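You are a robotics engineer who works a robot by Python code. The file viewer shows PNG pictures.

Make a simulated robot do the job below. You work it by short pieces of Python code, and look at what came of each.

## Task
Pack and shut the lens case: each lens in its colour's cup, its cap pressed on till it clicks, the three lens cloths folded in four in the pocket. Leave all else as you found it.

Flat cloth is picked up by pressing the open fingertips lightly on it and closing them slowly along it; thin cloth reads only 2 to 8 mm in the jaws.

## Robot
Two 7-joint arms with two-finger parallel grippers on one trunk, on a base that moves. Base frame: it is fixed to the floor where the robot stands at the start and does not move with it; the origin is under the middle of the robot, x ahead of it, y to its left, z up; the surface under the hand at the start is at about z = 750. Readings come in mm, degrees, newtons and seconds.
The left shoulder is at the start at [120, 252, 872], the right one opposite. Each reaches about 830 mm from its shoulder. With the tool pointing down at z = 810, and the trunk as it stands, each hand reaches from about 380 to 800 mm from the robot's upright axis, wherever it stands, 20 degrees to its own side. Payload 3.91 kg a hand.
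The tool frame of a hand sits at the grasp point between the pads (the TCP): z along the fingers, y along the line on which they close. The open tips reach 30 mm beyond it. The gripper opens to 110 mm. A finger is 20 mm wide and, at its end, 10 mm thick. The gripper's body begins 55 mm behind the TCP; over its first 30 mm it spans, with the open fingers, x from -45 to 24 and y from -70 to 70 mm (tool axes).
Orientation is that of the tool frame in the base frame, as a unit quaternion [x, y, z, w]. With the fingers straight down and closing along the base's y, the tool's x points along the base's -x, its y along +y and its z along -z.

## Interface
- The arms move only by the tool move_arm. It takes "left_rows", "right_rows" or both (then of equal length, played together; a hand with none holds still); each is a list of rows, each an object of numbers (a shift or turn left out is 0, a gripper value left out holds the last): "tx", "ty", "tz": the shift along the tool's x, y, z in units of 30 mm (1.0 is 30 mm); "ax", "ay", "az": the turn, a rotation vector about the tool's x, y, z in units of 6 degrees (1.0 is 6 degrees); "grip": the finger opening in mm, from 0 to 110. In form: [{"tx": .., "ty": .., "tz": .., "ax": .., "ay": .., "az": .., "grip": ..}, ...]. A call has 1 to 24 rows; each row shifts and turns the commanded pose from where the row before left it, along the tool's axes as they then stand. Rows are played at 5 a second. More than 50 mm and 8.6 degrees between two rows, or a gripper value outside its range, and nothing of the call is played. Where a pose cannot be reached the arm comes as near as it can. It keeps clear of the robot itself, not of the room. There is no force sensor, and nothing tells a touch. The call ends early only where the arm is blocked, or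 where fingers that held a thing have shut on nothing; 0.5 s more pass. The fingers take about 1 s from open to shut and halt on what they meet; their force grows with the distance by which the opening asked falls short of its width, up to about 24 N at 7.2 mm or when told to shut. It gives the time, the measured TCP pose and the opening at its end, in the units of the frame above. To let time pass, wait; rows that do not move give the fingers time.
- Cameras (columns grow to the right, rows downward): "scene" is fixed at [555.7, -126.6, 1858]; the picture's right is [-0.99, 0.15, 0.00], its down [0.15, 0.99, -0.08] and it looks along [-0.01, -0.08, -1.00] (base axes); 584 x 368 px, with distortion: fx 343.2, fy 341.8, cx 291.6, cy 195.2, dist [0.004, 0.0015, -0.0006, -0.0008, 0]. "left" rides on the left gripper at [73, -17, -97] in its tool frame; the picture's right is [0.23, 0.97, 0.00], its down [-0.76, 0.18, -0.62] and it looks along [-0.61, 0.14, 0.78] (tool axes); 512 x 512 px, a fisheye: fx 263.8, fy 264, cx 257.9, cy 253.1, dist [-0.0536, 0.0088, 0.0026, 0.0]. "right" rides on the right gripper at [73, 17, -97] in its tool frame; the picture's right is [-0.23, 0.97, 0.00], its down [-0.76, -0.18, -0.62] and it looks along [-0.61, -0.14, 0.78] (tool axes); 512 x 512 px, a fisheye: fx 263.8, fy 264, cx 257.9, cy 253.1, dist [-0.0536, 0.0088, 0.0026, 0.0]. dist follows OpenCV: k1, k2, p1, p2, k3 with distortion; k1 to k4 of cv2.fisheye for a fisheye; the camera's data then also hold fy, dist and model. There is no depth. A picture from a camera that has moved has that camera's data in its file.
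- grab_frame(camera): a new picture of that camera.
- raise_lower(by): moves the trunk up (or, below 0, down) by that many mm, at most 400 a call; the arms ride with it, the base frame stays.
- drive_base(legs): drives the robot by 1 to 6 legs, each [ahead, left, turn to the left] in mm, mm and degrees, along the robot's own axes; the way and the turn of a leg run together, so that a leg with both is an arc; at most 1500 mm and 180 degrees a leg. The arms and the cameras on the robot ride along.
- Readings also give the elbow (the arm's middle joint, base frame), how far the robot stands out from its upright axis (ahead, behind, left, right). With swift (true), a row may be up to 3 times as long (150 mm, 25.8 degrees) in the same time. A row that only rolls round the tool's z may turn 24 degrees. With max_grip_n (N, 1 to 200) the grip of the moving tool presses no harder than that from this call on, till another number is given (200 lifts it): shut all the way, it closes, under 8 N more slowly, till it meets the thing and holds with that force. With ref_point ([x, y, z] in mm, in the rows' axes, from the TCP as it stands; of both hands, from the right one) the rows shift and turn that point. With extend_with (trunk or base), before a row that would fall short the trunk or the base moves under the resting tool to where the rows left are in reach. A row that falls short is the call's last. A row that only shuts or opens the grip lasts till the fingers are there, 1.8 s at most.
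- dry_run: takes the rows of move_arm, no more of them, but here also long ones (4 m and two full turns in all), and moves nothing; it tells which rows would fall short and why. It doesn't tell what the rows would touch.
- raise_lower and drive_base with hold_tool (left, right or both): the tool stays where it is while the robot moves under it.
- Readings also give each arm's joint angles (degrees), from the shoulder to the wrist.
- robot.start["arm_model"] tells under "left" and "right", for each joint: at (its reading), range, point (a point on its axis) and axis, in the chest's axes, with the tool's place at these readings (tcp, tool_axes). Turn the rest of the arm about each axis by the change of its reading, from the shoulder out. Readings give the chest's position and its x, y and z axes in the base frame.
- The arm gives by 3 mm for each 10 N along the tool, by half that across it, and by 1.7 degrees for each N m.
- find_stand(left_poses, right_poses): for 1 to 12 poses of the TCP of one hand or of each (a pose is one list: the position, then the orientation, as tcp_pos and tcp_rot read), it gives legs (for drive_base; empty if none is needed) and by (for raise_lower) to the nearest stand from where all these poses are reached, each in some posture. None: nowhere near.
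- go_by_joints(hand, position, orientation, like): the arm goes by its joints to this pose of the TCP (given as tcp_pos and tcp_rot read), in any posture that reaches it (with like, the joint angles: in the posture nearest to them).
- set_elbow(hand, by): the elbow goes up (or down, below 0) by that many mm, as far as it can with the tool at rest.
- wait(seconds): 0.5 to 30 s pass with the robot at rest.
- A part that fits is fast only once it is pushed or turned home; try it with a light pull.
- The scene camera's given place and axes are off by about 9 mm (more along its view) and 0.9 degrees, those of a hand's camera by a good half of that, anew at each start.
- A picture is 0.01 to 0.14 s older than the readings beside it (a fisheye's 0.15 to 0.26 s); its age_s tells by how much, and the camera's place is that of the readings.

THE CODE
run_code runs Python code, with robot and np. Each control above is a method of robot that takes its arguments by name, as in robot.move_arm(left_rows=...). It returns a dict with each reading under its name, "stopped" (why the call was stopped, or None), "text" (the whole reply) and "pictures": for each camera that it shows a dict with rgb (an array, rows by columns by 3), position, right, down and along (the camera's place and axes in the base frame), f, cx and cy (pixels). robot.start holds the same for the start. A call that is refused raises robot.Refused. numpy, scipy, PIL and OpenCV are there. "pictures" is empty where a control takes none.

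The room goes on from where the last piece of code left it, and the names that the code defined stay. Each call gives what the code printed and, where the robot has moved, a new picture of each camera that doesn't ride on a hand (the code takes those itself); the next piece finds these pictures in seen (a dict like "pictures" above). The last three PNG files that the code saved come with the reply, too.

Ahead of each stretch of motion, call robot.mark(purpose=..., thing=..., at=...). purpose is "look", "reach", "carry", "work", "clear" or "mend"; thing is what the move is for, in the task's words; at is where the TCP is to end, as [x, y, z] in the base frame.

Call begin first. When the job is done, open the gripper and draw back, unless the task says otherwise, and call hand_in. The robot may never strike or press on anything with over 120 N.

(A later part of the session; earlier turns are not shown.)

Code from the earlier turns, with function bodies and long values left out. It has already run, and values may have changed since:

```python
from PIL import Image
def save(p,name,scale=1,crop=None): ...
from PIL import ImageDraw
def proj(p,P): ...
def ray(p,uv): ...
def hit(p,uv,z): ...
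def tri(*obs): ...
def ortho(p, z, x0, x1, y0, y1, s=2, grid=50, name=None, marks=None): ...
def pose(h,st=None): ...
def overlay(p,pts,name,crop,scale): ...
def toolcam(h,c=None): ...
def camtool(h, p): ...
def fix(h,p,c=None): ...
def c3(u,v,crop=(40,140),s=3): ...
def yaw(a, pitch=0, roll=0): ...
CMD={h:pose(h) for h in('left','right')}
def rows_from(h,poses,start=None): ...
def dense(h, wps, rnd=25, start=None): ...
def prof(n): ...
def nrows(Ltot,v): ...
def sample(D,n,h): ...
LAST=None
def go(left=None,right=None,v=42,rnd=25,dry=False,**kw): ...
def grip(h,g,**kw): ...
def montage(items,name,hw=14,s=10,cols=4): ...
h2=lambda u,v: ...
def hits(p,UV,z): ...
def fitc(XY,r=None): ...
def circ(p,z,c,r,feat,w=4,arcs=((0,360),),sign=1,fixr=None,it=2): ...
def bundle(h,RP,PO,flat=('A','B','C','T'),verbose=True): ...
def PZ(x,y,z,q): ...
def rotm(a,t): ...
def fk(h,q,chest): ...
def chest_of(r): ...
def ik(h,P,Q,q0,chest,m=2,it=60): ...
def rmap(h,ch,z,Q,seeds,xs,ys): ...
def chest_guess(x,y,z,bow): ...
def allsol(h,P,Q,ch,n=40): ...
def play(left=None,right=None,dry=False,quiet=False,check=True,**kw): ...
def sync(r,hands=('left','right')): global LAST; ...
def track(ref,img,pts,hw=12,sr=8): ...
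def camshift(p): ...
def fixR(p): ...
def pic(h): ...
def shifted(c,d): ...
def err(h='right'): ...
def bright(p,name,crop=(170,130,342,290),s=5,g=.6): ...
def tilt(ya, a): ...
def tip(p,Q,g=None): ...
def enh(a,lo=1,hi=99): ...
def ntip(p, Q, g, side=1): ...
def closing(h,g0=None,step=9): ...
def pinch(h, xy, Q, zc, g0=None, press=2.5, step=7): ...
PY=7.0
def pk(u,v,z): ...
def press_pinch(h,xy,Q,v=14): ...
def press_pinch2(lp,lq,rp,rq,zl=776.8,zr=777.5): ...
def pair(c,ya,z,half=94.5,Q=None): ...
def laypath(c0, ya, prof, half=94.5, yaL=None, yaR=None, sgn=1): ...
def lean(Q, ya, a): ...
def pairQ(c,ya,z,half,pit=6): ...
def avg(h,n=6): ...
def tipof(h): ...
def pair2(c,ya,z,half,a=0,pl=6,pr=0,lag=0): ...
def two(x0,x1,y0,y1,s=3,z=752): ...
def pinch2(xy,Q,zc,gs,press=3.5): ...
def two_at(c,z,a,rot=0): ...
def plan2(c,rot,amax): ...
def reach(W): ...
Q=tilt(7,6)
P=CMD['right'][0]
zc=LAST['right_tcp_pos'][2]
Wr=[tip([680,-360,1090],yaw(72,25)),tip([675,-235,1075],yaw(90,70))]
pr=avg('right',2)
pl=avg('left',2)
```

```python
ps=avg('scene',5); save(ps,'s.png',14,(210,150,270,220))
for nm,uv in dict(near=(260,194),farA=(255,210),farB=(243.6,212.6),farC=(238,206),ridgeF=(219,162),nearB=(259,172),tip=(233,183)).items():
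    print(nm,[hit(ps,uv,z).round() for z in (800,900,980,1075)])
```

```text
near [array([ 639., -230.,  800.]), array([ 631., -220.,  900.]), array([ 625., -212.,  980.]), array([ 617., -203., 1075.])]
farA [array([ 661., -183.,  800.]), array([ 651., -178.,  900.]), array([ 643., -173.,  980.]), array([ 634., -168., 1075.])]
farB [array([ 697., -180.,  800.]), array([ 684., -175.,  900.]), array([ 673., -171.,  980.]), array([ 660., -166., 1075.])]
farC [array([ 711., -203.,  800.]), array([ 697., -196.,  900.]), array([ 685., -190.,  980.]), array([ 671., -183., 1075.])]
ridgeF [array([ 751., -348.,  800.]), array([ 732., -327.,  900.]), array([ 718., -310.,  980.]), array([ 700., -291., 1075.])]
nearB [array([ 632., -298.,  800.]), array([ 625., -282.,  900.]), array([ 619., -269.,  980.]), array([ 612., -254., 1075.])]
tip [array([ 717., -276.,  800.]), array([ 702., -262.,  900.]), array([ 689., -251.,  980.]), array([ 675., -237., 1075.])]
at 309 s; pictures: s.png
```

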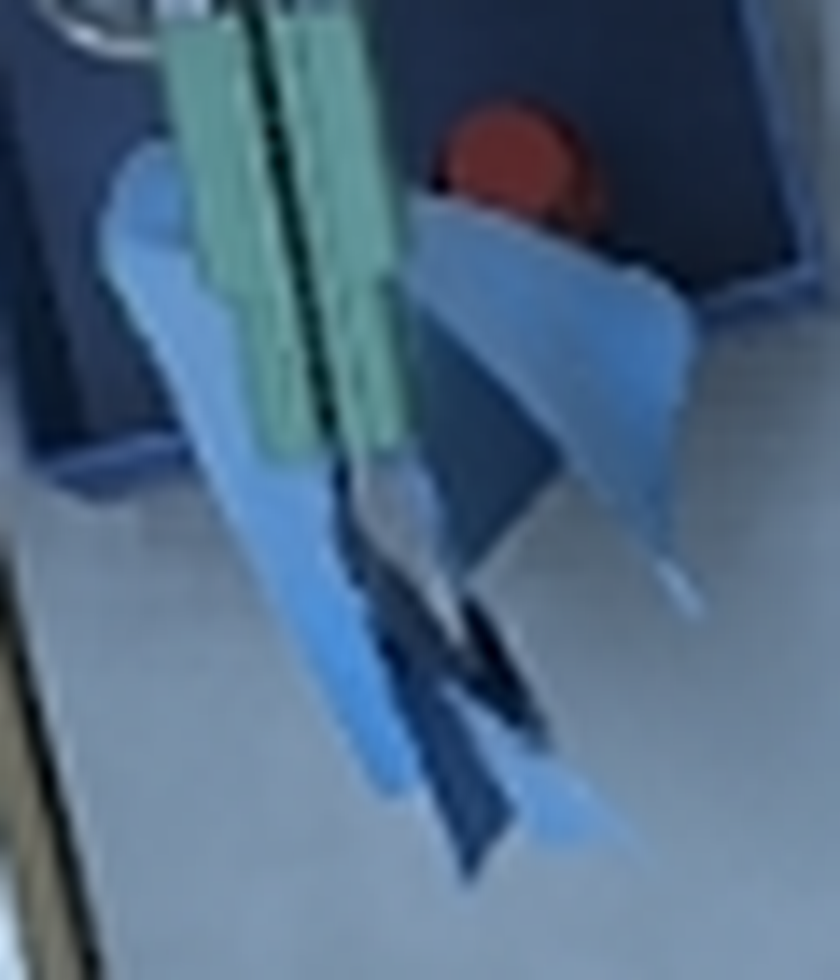

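```python
Wr=[tip([678,-175,1062],yaw(90,60)),tip([680,-158,1022],yaw(90,52)),tip([682,-130,970],yaw(90,42)),tip([684,-85,885],yaw(90,28)),tip([686,-42,810],yaw(90,12)),tip([686,-10,764],yaw(90,0))]
robot.mark(purpose='mend',thing='blue lens cloth: lay it out on the table',at=[686,-10,794])
r=go(right=Wr,left=[([520,175,925],yaw(100),0),([519,176,925],yaw(100),0)],v=26,rnd=20)
pr=avg('right',3); bright(pr,'r.png',(0,0,512,300),2.4,0.7); ortho(avg('scene',3),752,560,800,-320,40,3,25,'o.png');
```

```text
left t=313.4 [519.5 175.9 924.4] err [ 0.5 -0.1 -0.6] [0.2 0.  0.4] grip 0.0 J [103.1, 61.5, -84.8, 132.2, -97.8, 90.1, -9.2]
right t=313.4 [685.4 -10.5 795.1] err [-0.6 -0.5  1.1] [-0.2  0.3 -0.1] grip 2.2 J [104.0, -7.8, -106.7, 53.1, 90.3, -71.6, -27.5]
at 314 s; pictures: scene, r.png, o.png
```

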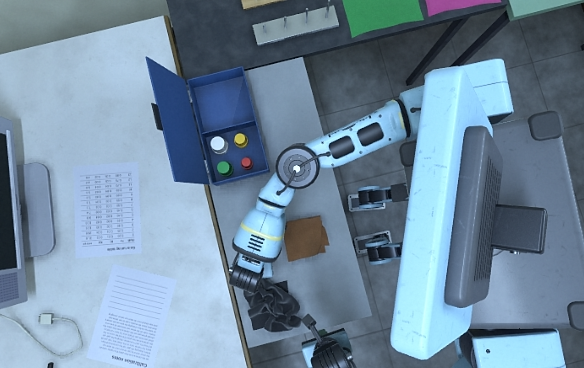

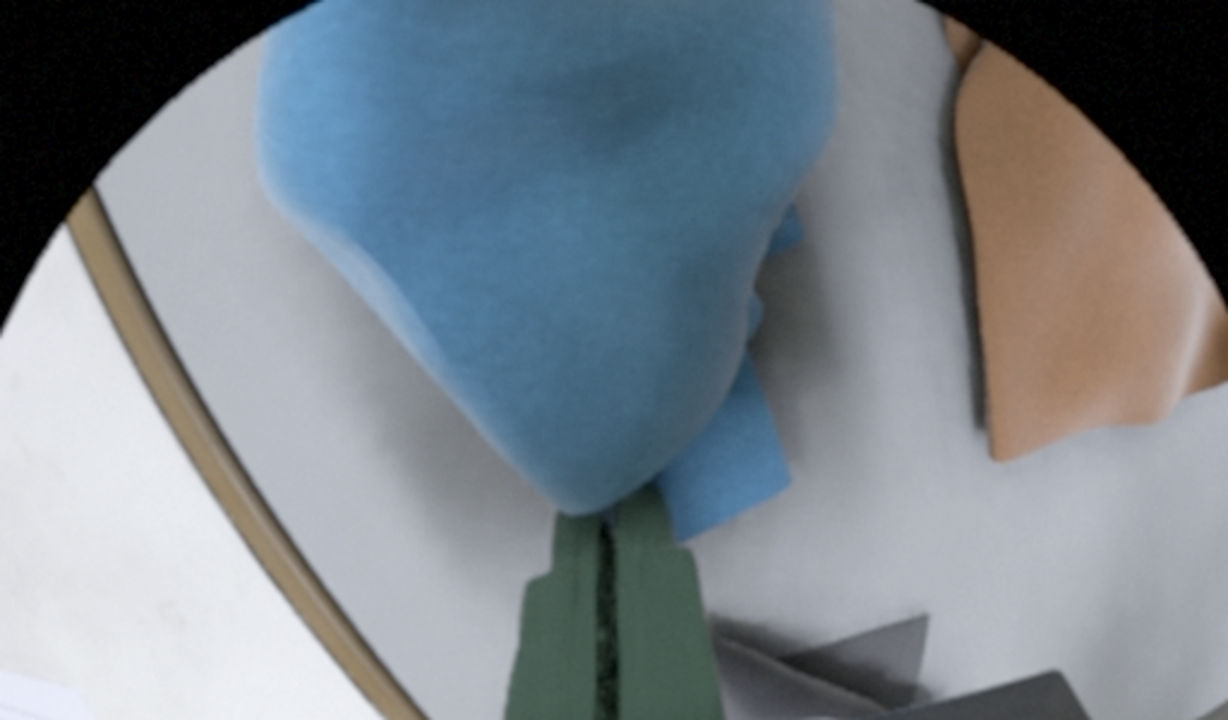

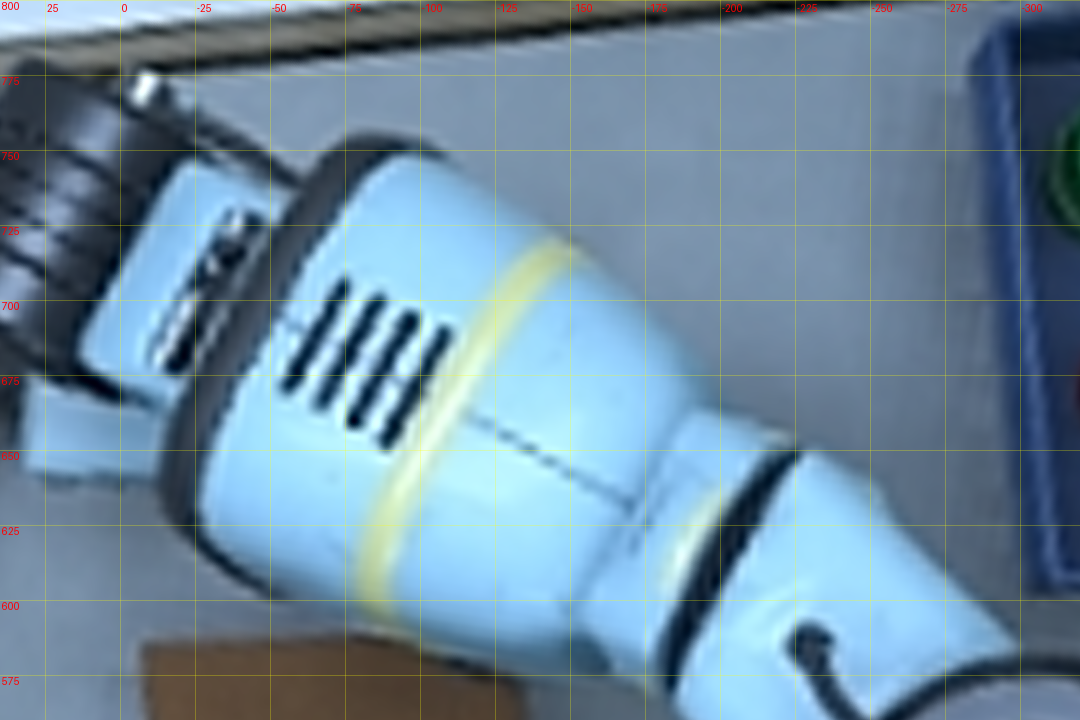

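```python
robot.mark(purpose='clear',thing='blue lens cloth: let go',at=[690,10,860])
P,Q=CMD['right']
grip('right',28,quiet=True)
robot.mark(purpose='reach',thing='brown lens cloth, folded: its creased edge',at=[530,-112,782])
r=go(right=[(P+[0,10,25],Q,28),(P+[-4,8,80],yaw(86),28),([600,-70,885],yaw(45),52),([530,-112,868],yaw(3),52)],v=40,rnd=16)
pr=avg('right',3); ortho(pr,757,430,630,-190,30,4,25,'o2.png'); ortho(avg('scene',4),752,560,800,-280,40,3,25,'o.png'); bright(pr,'r.png',(60,60,500,330),2.8,0.7)
```

```text
right t=317.9 [ 529.7 -112.4  869.6] err [-0.3 -0.4  1.6] [-0.1 -0.1 -0. ] grip 52.1 J [118.0, 18.1, -109.9, 114.2, 84.4, -71.7, 93.6]
at 318 s; pictures: scene, o2.png, o.png, r.png
```

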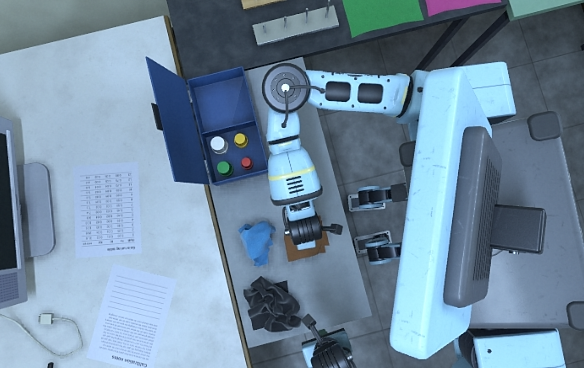

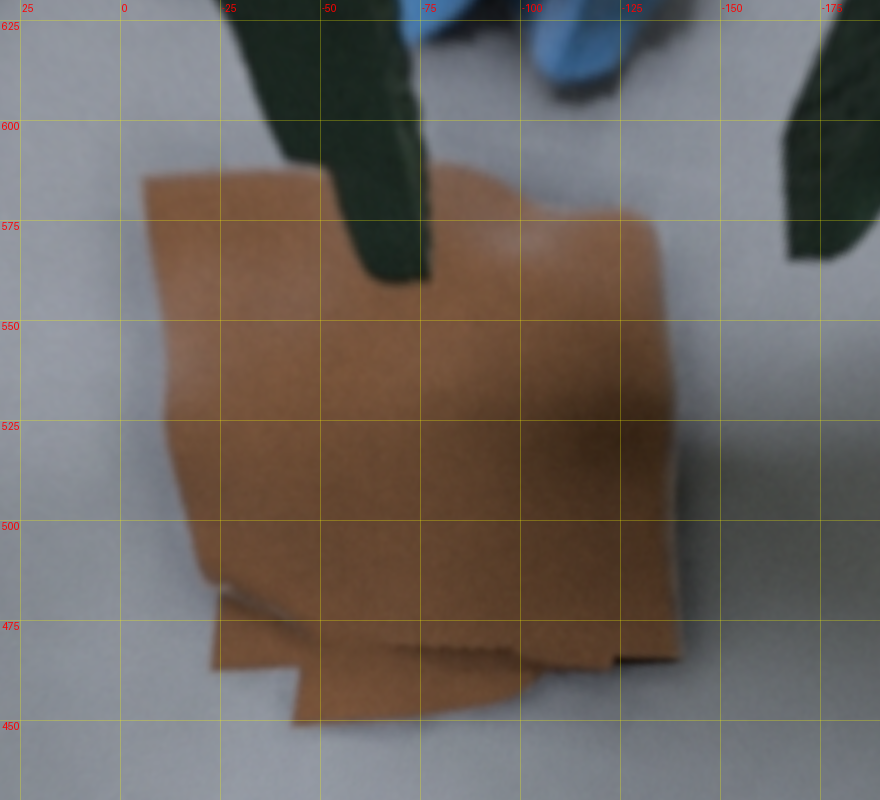

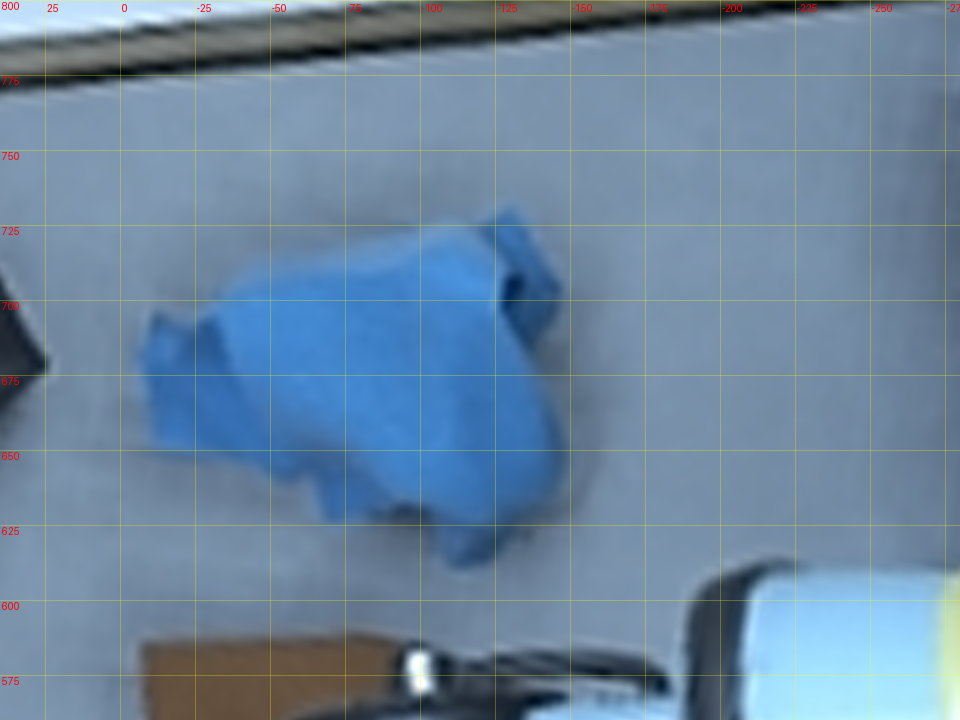

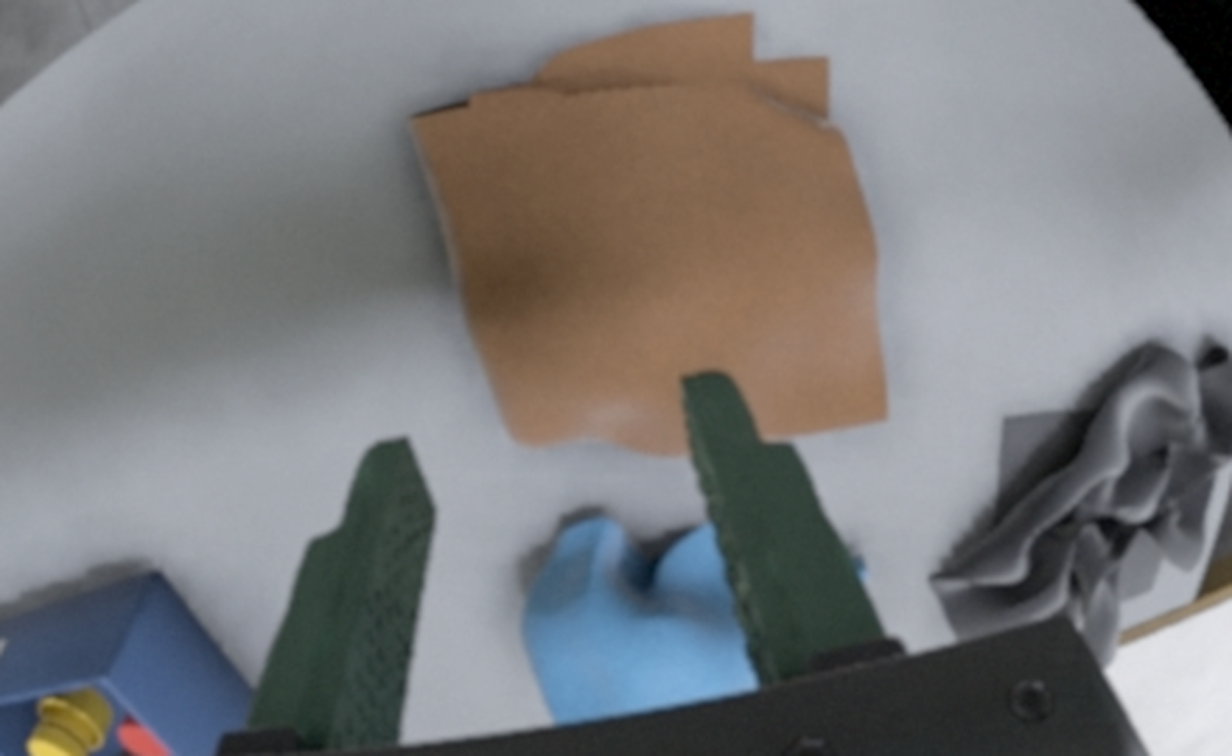

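```python
Q=yaw(2,0,0.8); xy=[522,-114]
r=go(right=[([xy[0],xy[1],808],Q,56),([xy[0],xy[1],778.5],Q,56)],v=14,rnd=6)
zc=LAST['right_tcp_pos'][2]; assert zc>779.5
r=play(right=pinch2(xy,Q,zc,[47,38,29,20,12,0],press=3.2))
pr=avg('right',3); bright(pr,'r.png',(100,60,460,330),3,0.6)
```

```text
right t=320.0 [ 521.  -113.7  781.6] err [-1.   0.3  3.1] [-0.3 -0.1  0.1] grip 56.1 J [108.6, 16.1, -116.3, 109.1, 73.7, -65.5, 95.9]
right t=327.3 [ 521.5 -114.3  781.6] err [-0.5 -0.3  3.2] [ 0.   0.1 -0.1] grip 4.2 J [108.5, 16.5, -116.1, 109.1, 73.7, -65.3, 95.7]
at 327 s; pictures: scene, r.png
```

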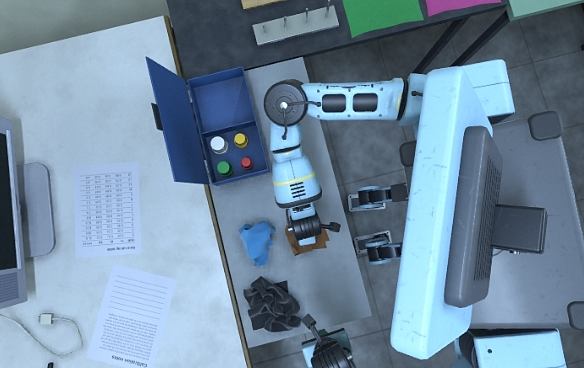

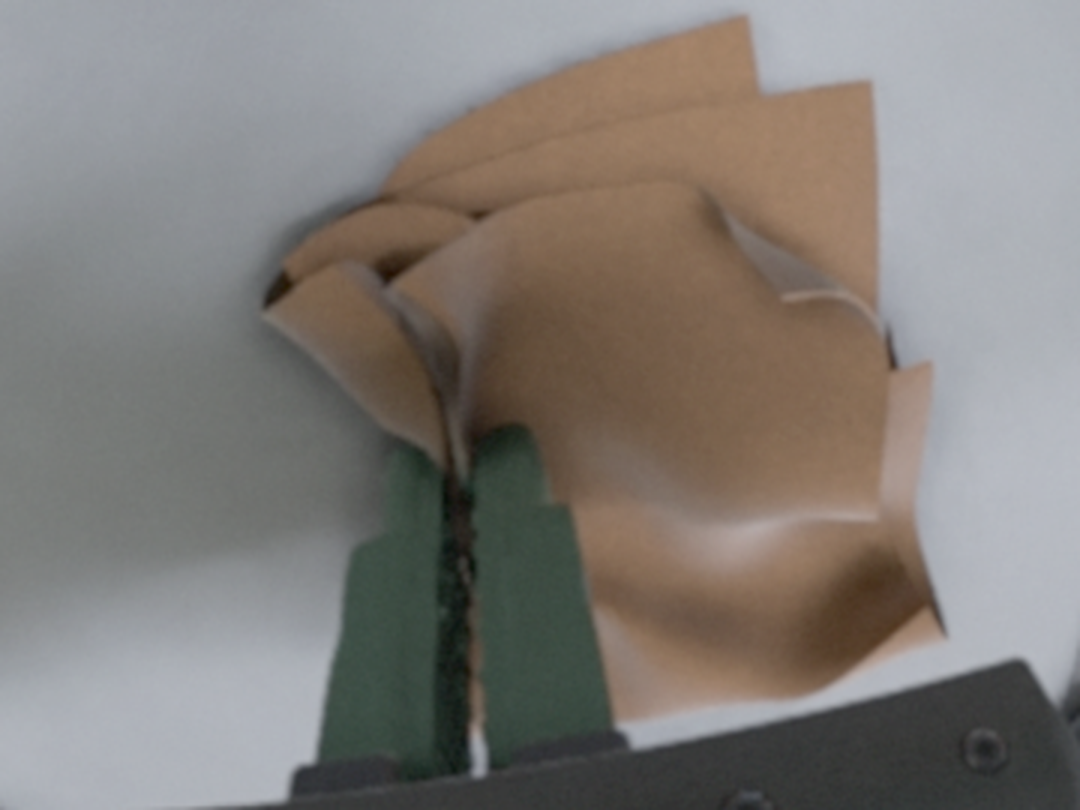

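```python
ortho(pr,757,430,630,-190,30,4,25,'o2.png')
robot.mark(purpose='carry',thing='brown lens cloth, folded: into the pocket',at=[float(x) for x in pk(0,-30,790)])
r=go(right=[([522,-114,800],Q),([524,-125,850],yaw(2)),([545,-175,905],yaw(3))],v=20,rnd=14)
pr=avg('right',3); bright(pr,'r.png',(100,40,420,330),3,0.6)
```

```text
right t=329.8 [ 544.2 -174.6  906.8] err [-0.8  0.4  1.8] [-0.3 -0.1 -0.4] grip 4.0 J [122.8, 29.7, -108.8, 119.7, 88.2, -74.0, 86.4]
at 331 s; pictures: scene, o2.png, r.png
```

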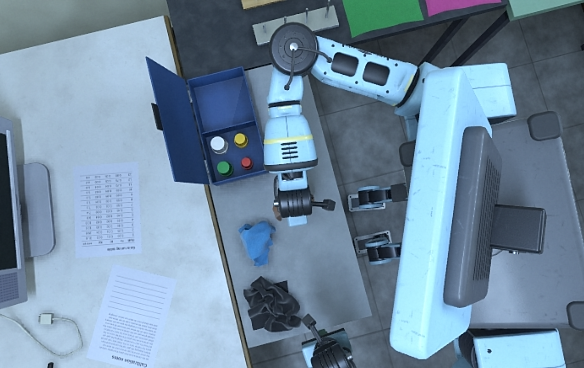

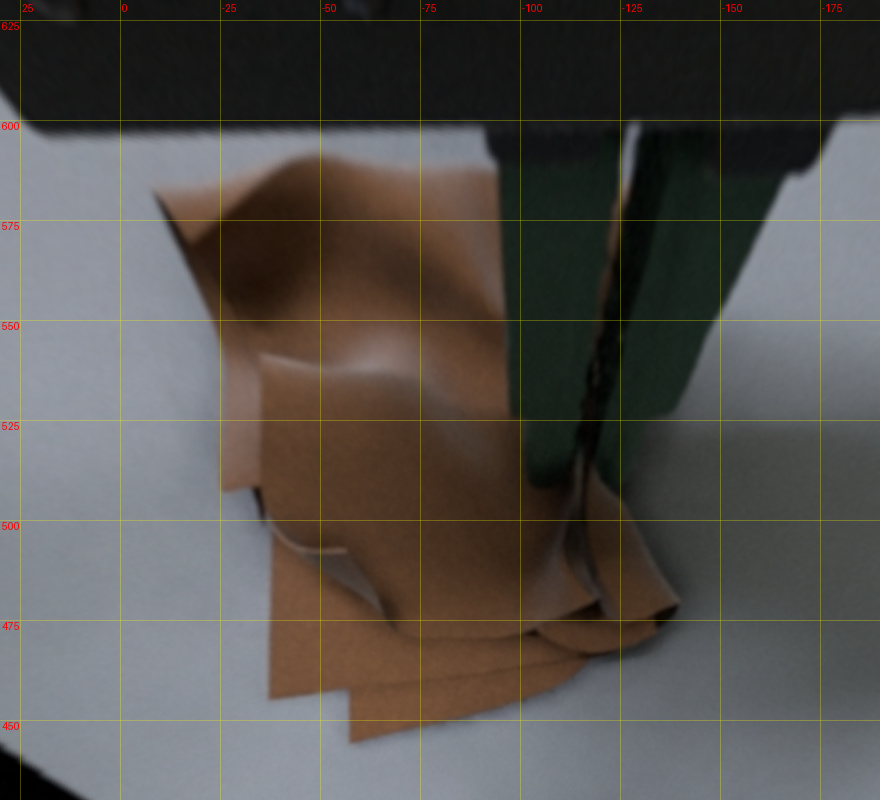

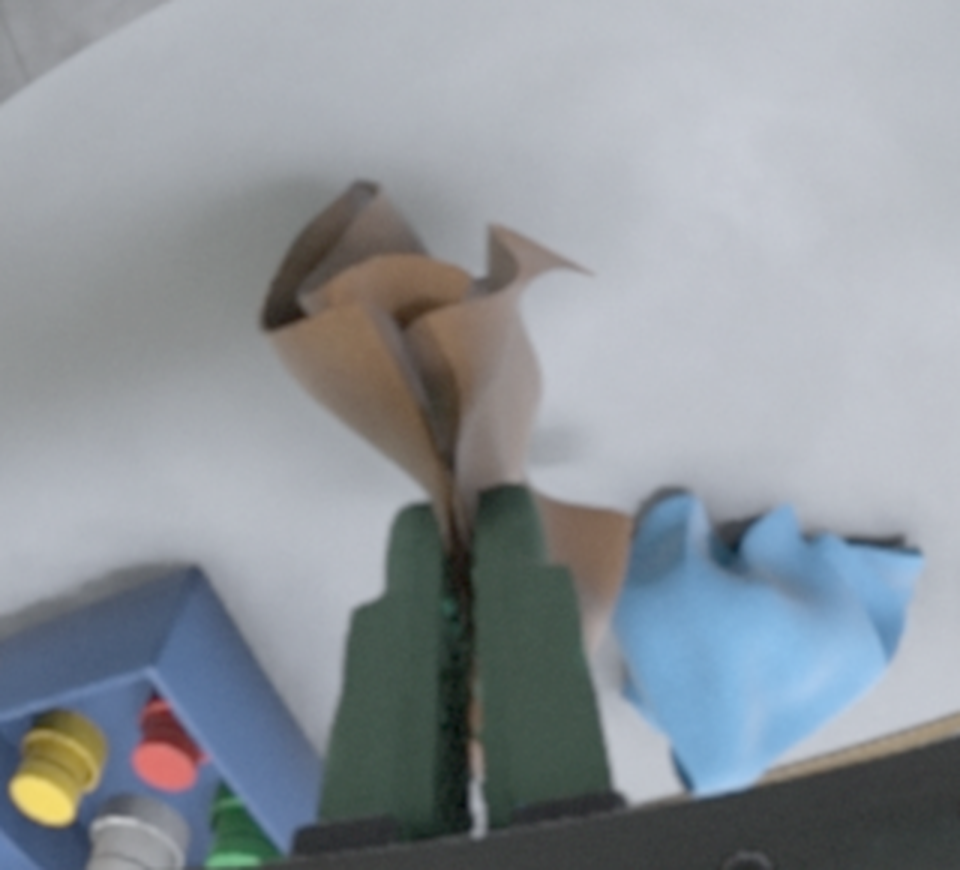

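```python
u0=3
Wr=[tip([640,-290,930],yaw(6)),tip(pk(u0,135,915),yaw(PY)),tip(pk(u0,92,868),yaw(PY))]
r=go(right=Wr,v=40,rnd=20)
Wr=[tip(pk(u0,58,846),yaw(PY)),tip(pk(u0,22,812),tilt(PY,2)),tip(pk(u0,-10,780),tilt(PY,4)),tip(pk(u0,-34,760),tilt(PY,5))]
r=go(right=Wr,v=18,rnd=12)
pr=avg('right',3); bright(pr,'r.png',(100,0,512,330),2.6,0.7)
```

```text
right t=333.7 [ 720.7 -444.4  900. ] err [-1.1 -0.1  2. ] [-0.1  0.1  0.1] grip 4.0 J [119.6, 49.3, -108.7, 79.3, 95.8, -75.8, 21.7]
right t=336.6 [ 736.6 -572.1  792.3] err [-0.8 -0.1  2.4] [0.1 0.  0.1] grip 4.0 J [102.6, 45.5, -104.0, 43.6, 106.1, -68.9, -11.9]
at 337 s; pictures: scene, r.png
```

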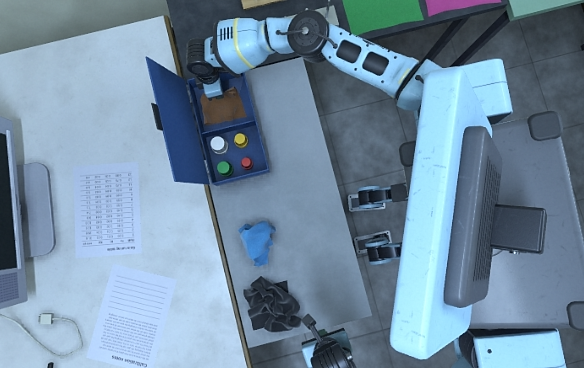

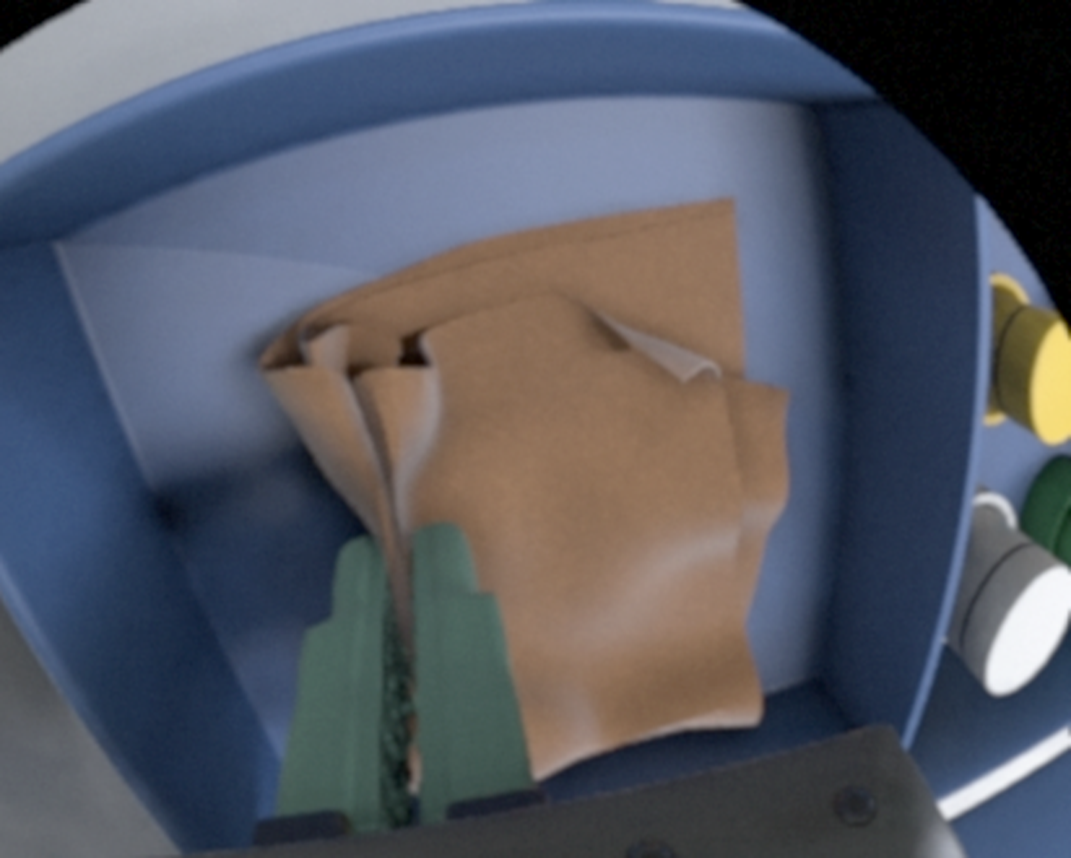

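```python
ortho(pr,756,620,840,-650,-430,4,25,'o2.png'); ortho(avg('scene',4),758,620,840,-650,-430,4,25,'o.png');
```

```text
at 337 s; pictures: o2.png, o.png
```

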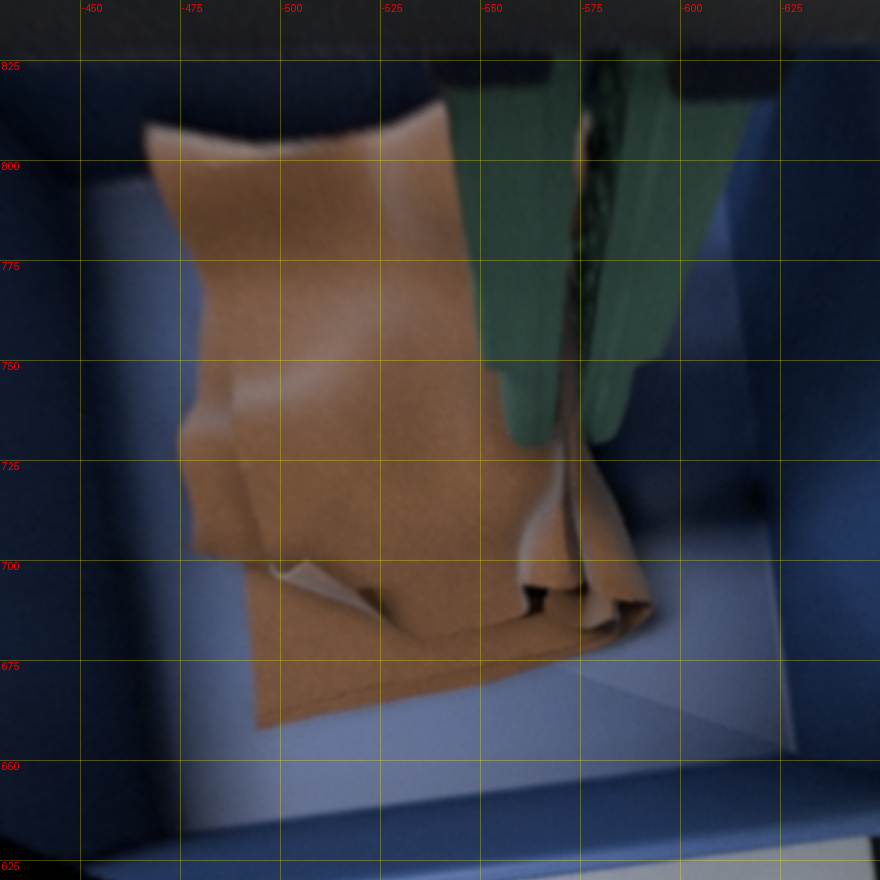

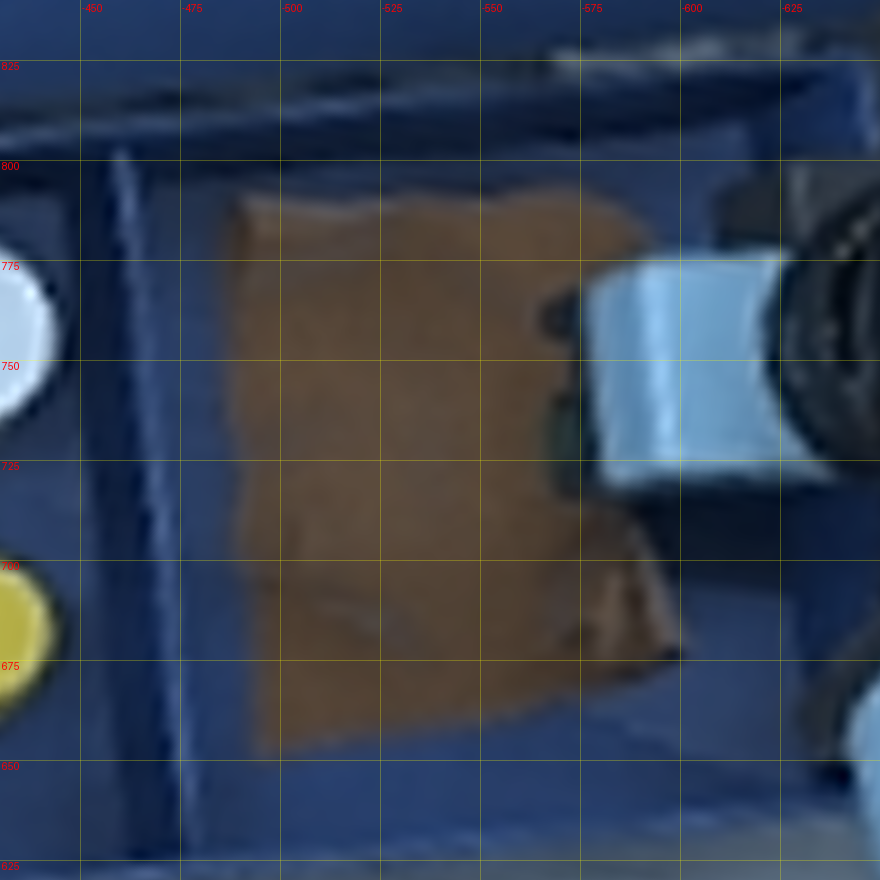

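```python
Q=tilt(PY,5)
go(right=[tip(pk(-5,-35,760),Q)],v=14)
robot.mark(purpose='clear',thing='brown lens cloth: let go in the pocket',at=[float(x) for x in pk(-5,-15,890)])
P=CMD['right'][0]
play(right=[(P,Q,18),(P,Q,32),(P+[0,0,1],Q,44)],quiet=True)
r=go(right=[tip(pk(-5,-35,790),tilt(PY,3),44),tip(pk(-8,-28,830),yaw(PY),44),tip(pk(-20,0,865),yaw(PY),70)],v=30,rnd=10)
pr=avg('right',4); bright(pr,'r.png',(60,60,460,330),3,0.7); ortho(pr,758,620,840,-650,-430,4,25,'o2.png'); ortho(avg('scene',4),758,620,840,-650,-430,4,25,'o.png');
```

```text
right t=337.3 [ 728.8 -574.3  792.3] err [-0.8 -0.4  2.4] [-0.1  0.   0.1] grip 4.0 J [102.9, 47.6, -104.2, 47.2, 105.2, -68.3, -10.5]
right t=340.1 [ 709.3 -539.3  897.4] err [-0.8 -0.9  2.4] [-0.   0.1 -0.1] grip 70.0 J [118.4, 56.8, -107.7, 73.3, 96.2, -76.3, 8.5]
at 340 s; pictures: scene, r.png, o2.png, o.png
```

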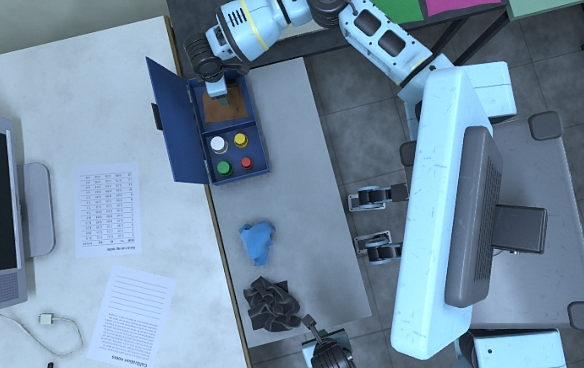

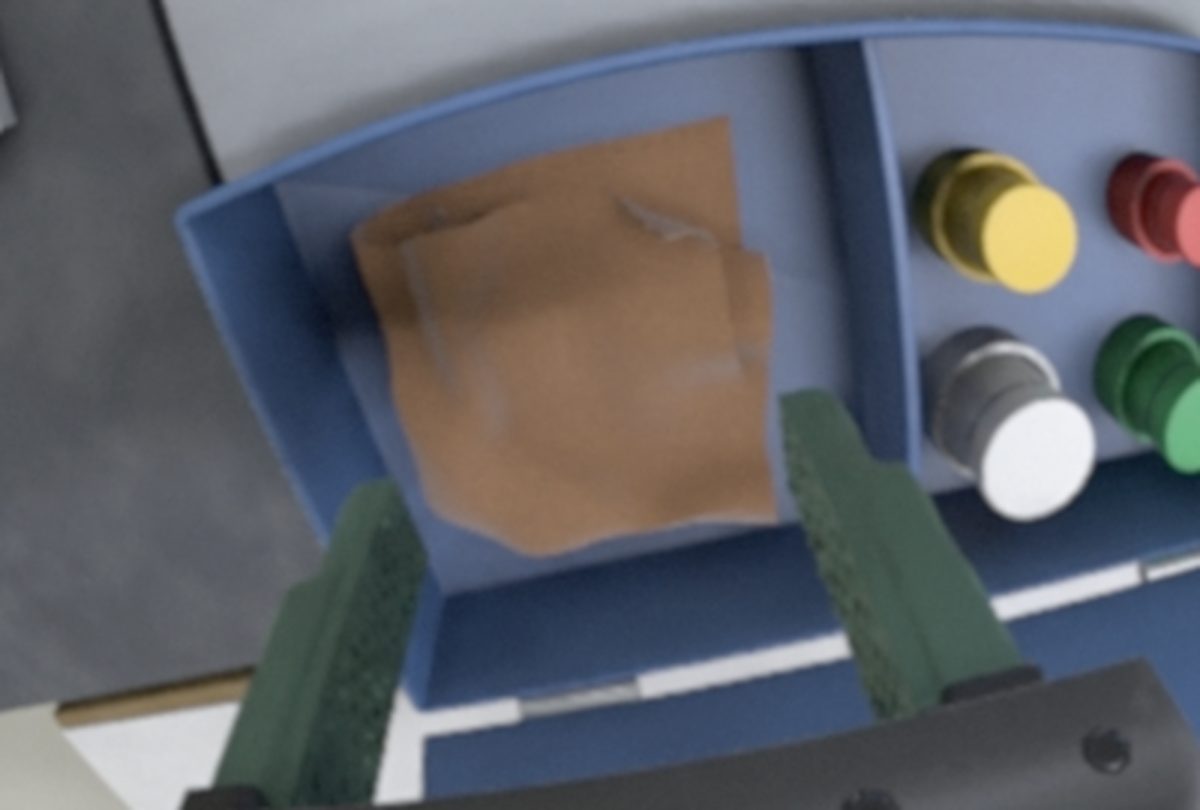

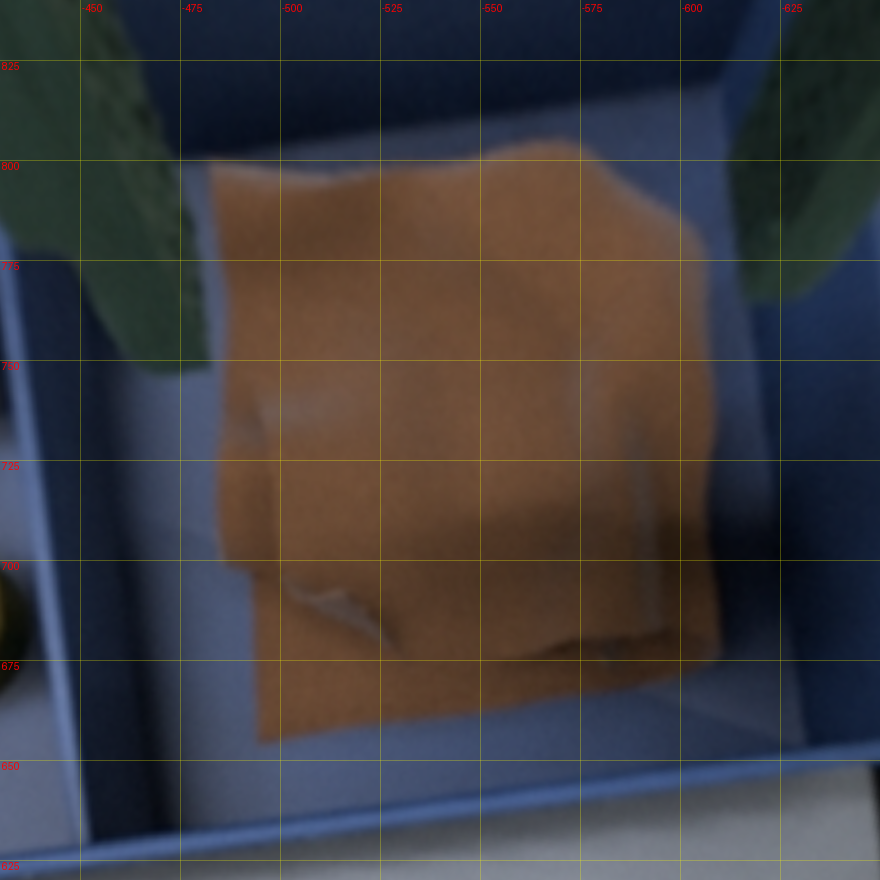

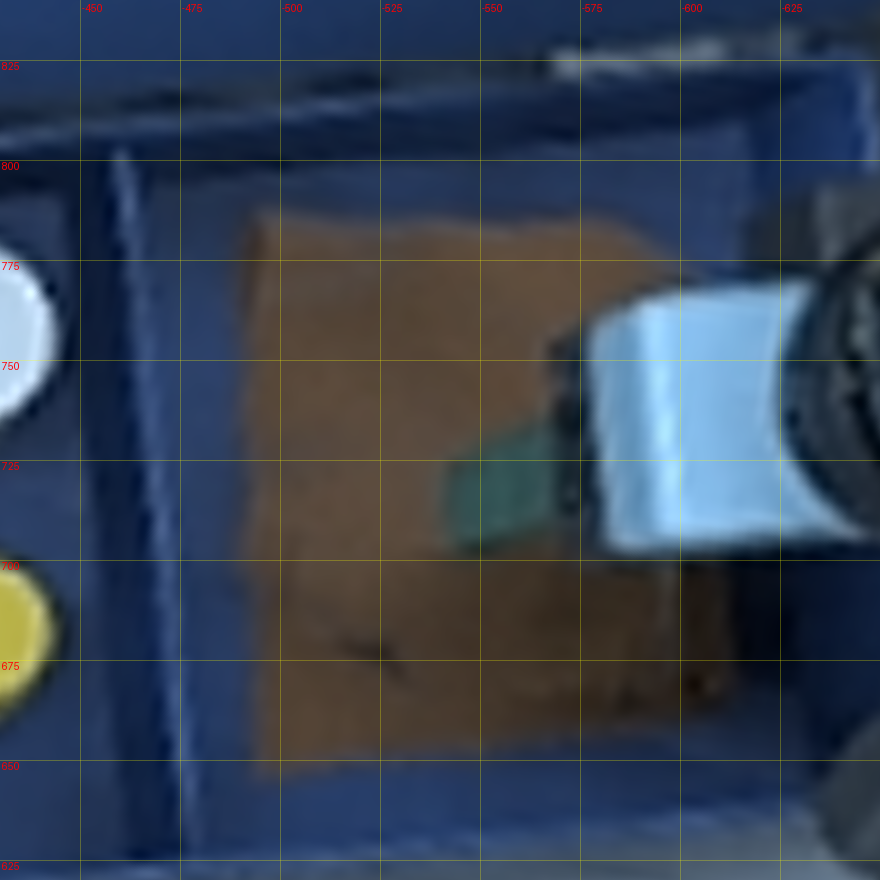

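```python
robot.mark(purpose='reach',thing='blue lens cloth: its corners, to spread it',at=[630,-215,890])
r=go(right=[([660,-400,915],yaw(30),46),([640,-215,890],yaw(70),46)],left=[([560,110,915],yaw(95),46),([635,10,895],yaw(90),46)],v=44,rnd=25)
pl=avg('left',3); pr=avg('right',3); bright(pl,'l.png',(60,0,400,260),3.5,0.8); bright(pr,'r.png',(100,100,440,360),3.5,0.8)
two(580,760,-180,20,4,760)
```

```text
left t=342.8 [635.   10.7 894.1] err [ 0.   0.7 -0.9] [ 0.2 -0.1  0.2] grip 46.0 J [103.8, 25.7, -87.7, 98.2, -100.5, 89.0, -17.3]
right t=342.8 [ 638.6 -215.4  892.3] err [-1.4 -0.4  2.3] [-0.2  0.1 -0.1] grip 46.0 J [119.2, 31.9, -108.1, 101.4, 90.5, -74.1, -1.1]
at 343 s; pictures: scene, o1.png, o2.png, o.png
```

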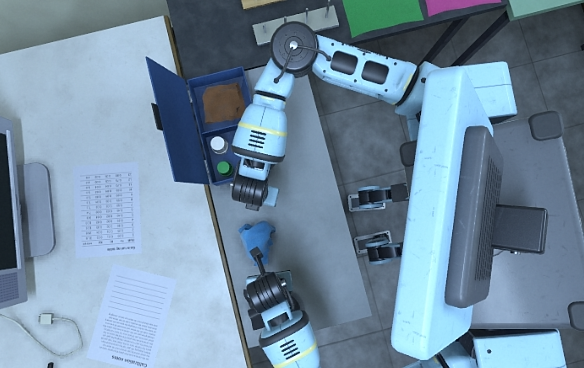

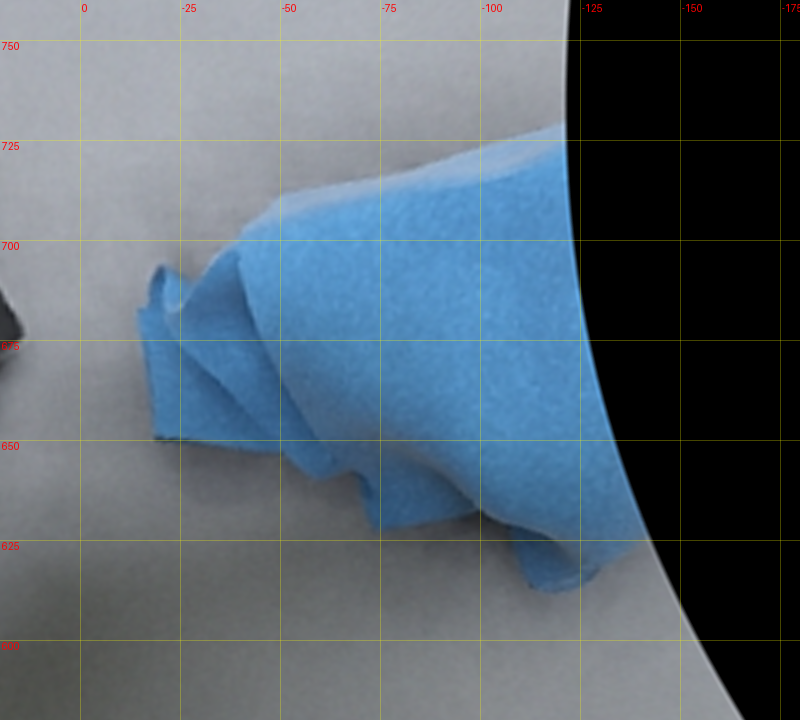

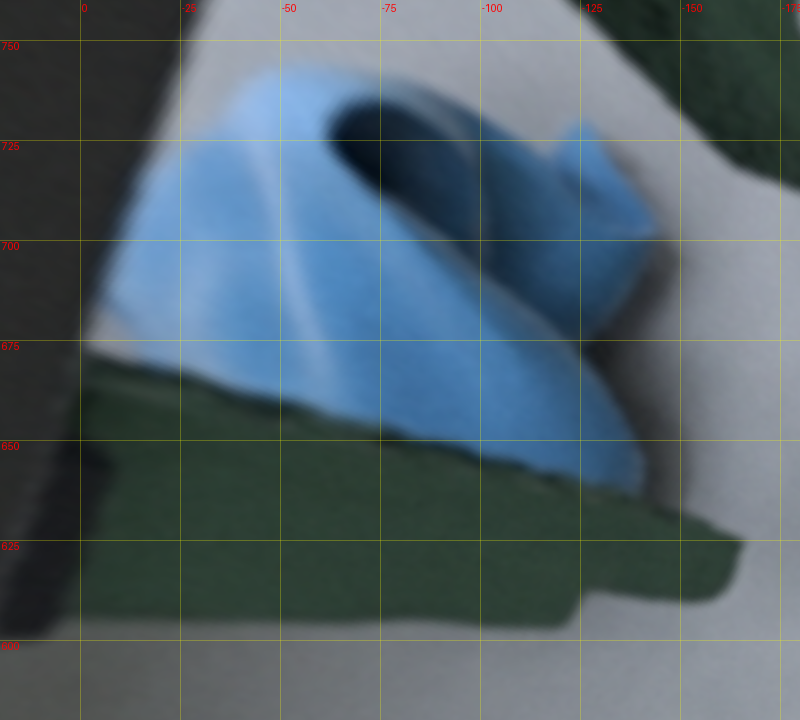

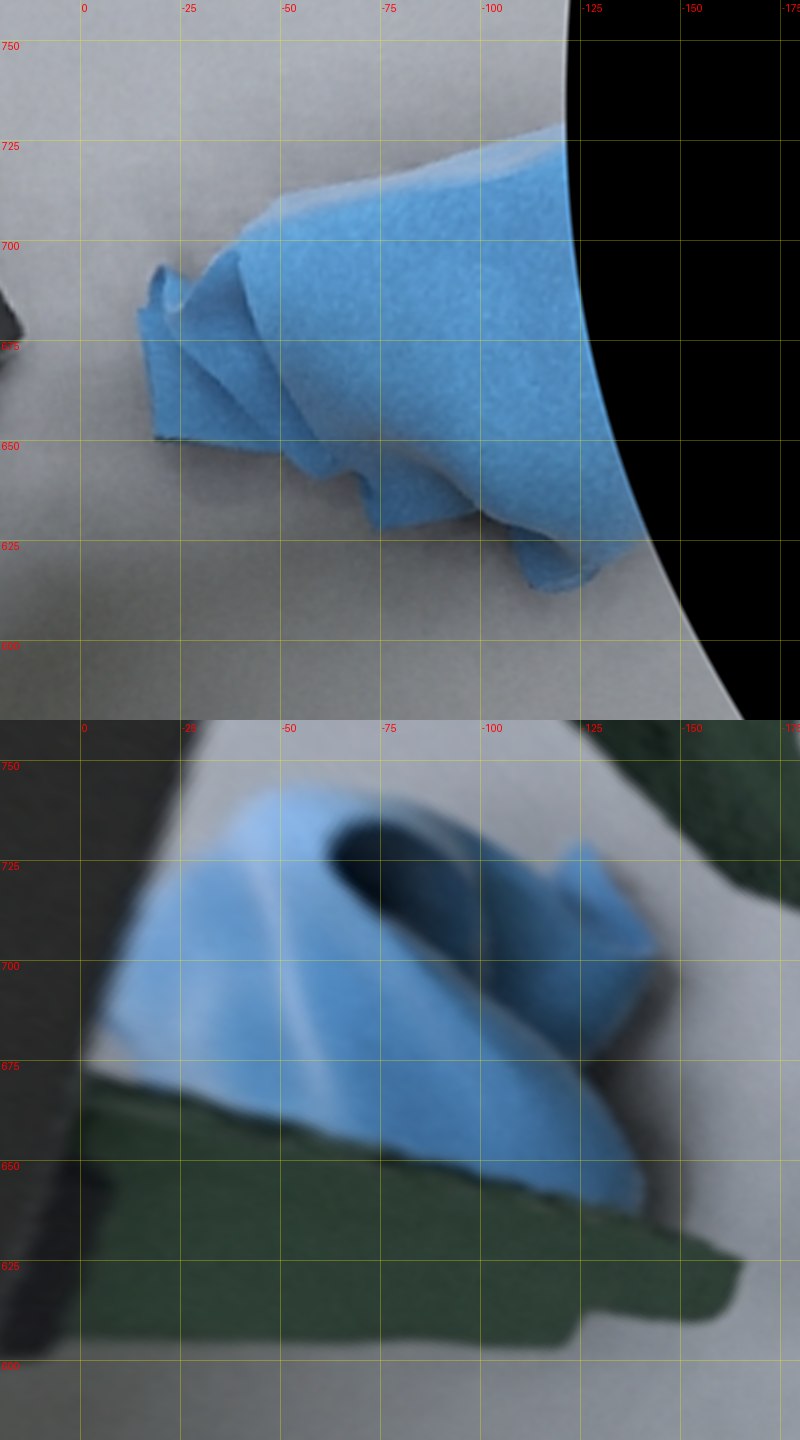

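```python
def orthoI(p,z,x0,x1,y0,y1,s=3,grid=25,g=1.0):
    raw=ortho(p,z,x0,x1,y0,y1,s,0); raw=(255*(raw/255.)**g).astype(np.uint8)
    I=Image.fromarray(raw); D=ImageDraw.Draw(I,'RGBA')
    for x in range(int(np.ceil(x0/grid))*grid,int(x1)+1,grid):
        D.line([(0,(x1-x)*s),(I.width,(x1-x)*s)],fill=(255,255,0,60)); D.text((2,(x1-x)*s),str(x),fill=(255,0,0))
    for y in range(int(np.ceil(y0/grid))*grid,int(y1)+1,grid):
        D.line([((y1-y)*s,0),((y1-y)*s,I.height)],fill=(255,255,0,60)); D.text(((y1-y)*s+2,2),str(y),fill=(255,0,0))
    return np.array(I)
def two(x0,x1,y0,y1,s=3,z=752,g=1.0):
    Image.fromarray(np.vstack([orthoI(pl,z,x0,x1,y0,y1,s,25,g),orthoI(pr,z,x0,x1,y0,y1,s,25,g)])).save('o.png')
bright(pl,'l.png',(90,0,290,160),6,0.9); bright(pr,'r.png',(130,130,330,310),6,0.8)
```

```text
at 343 s; pictures: l.png, r.png
```

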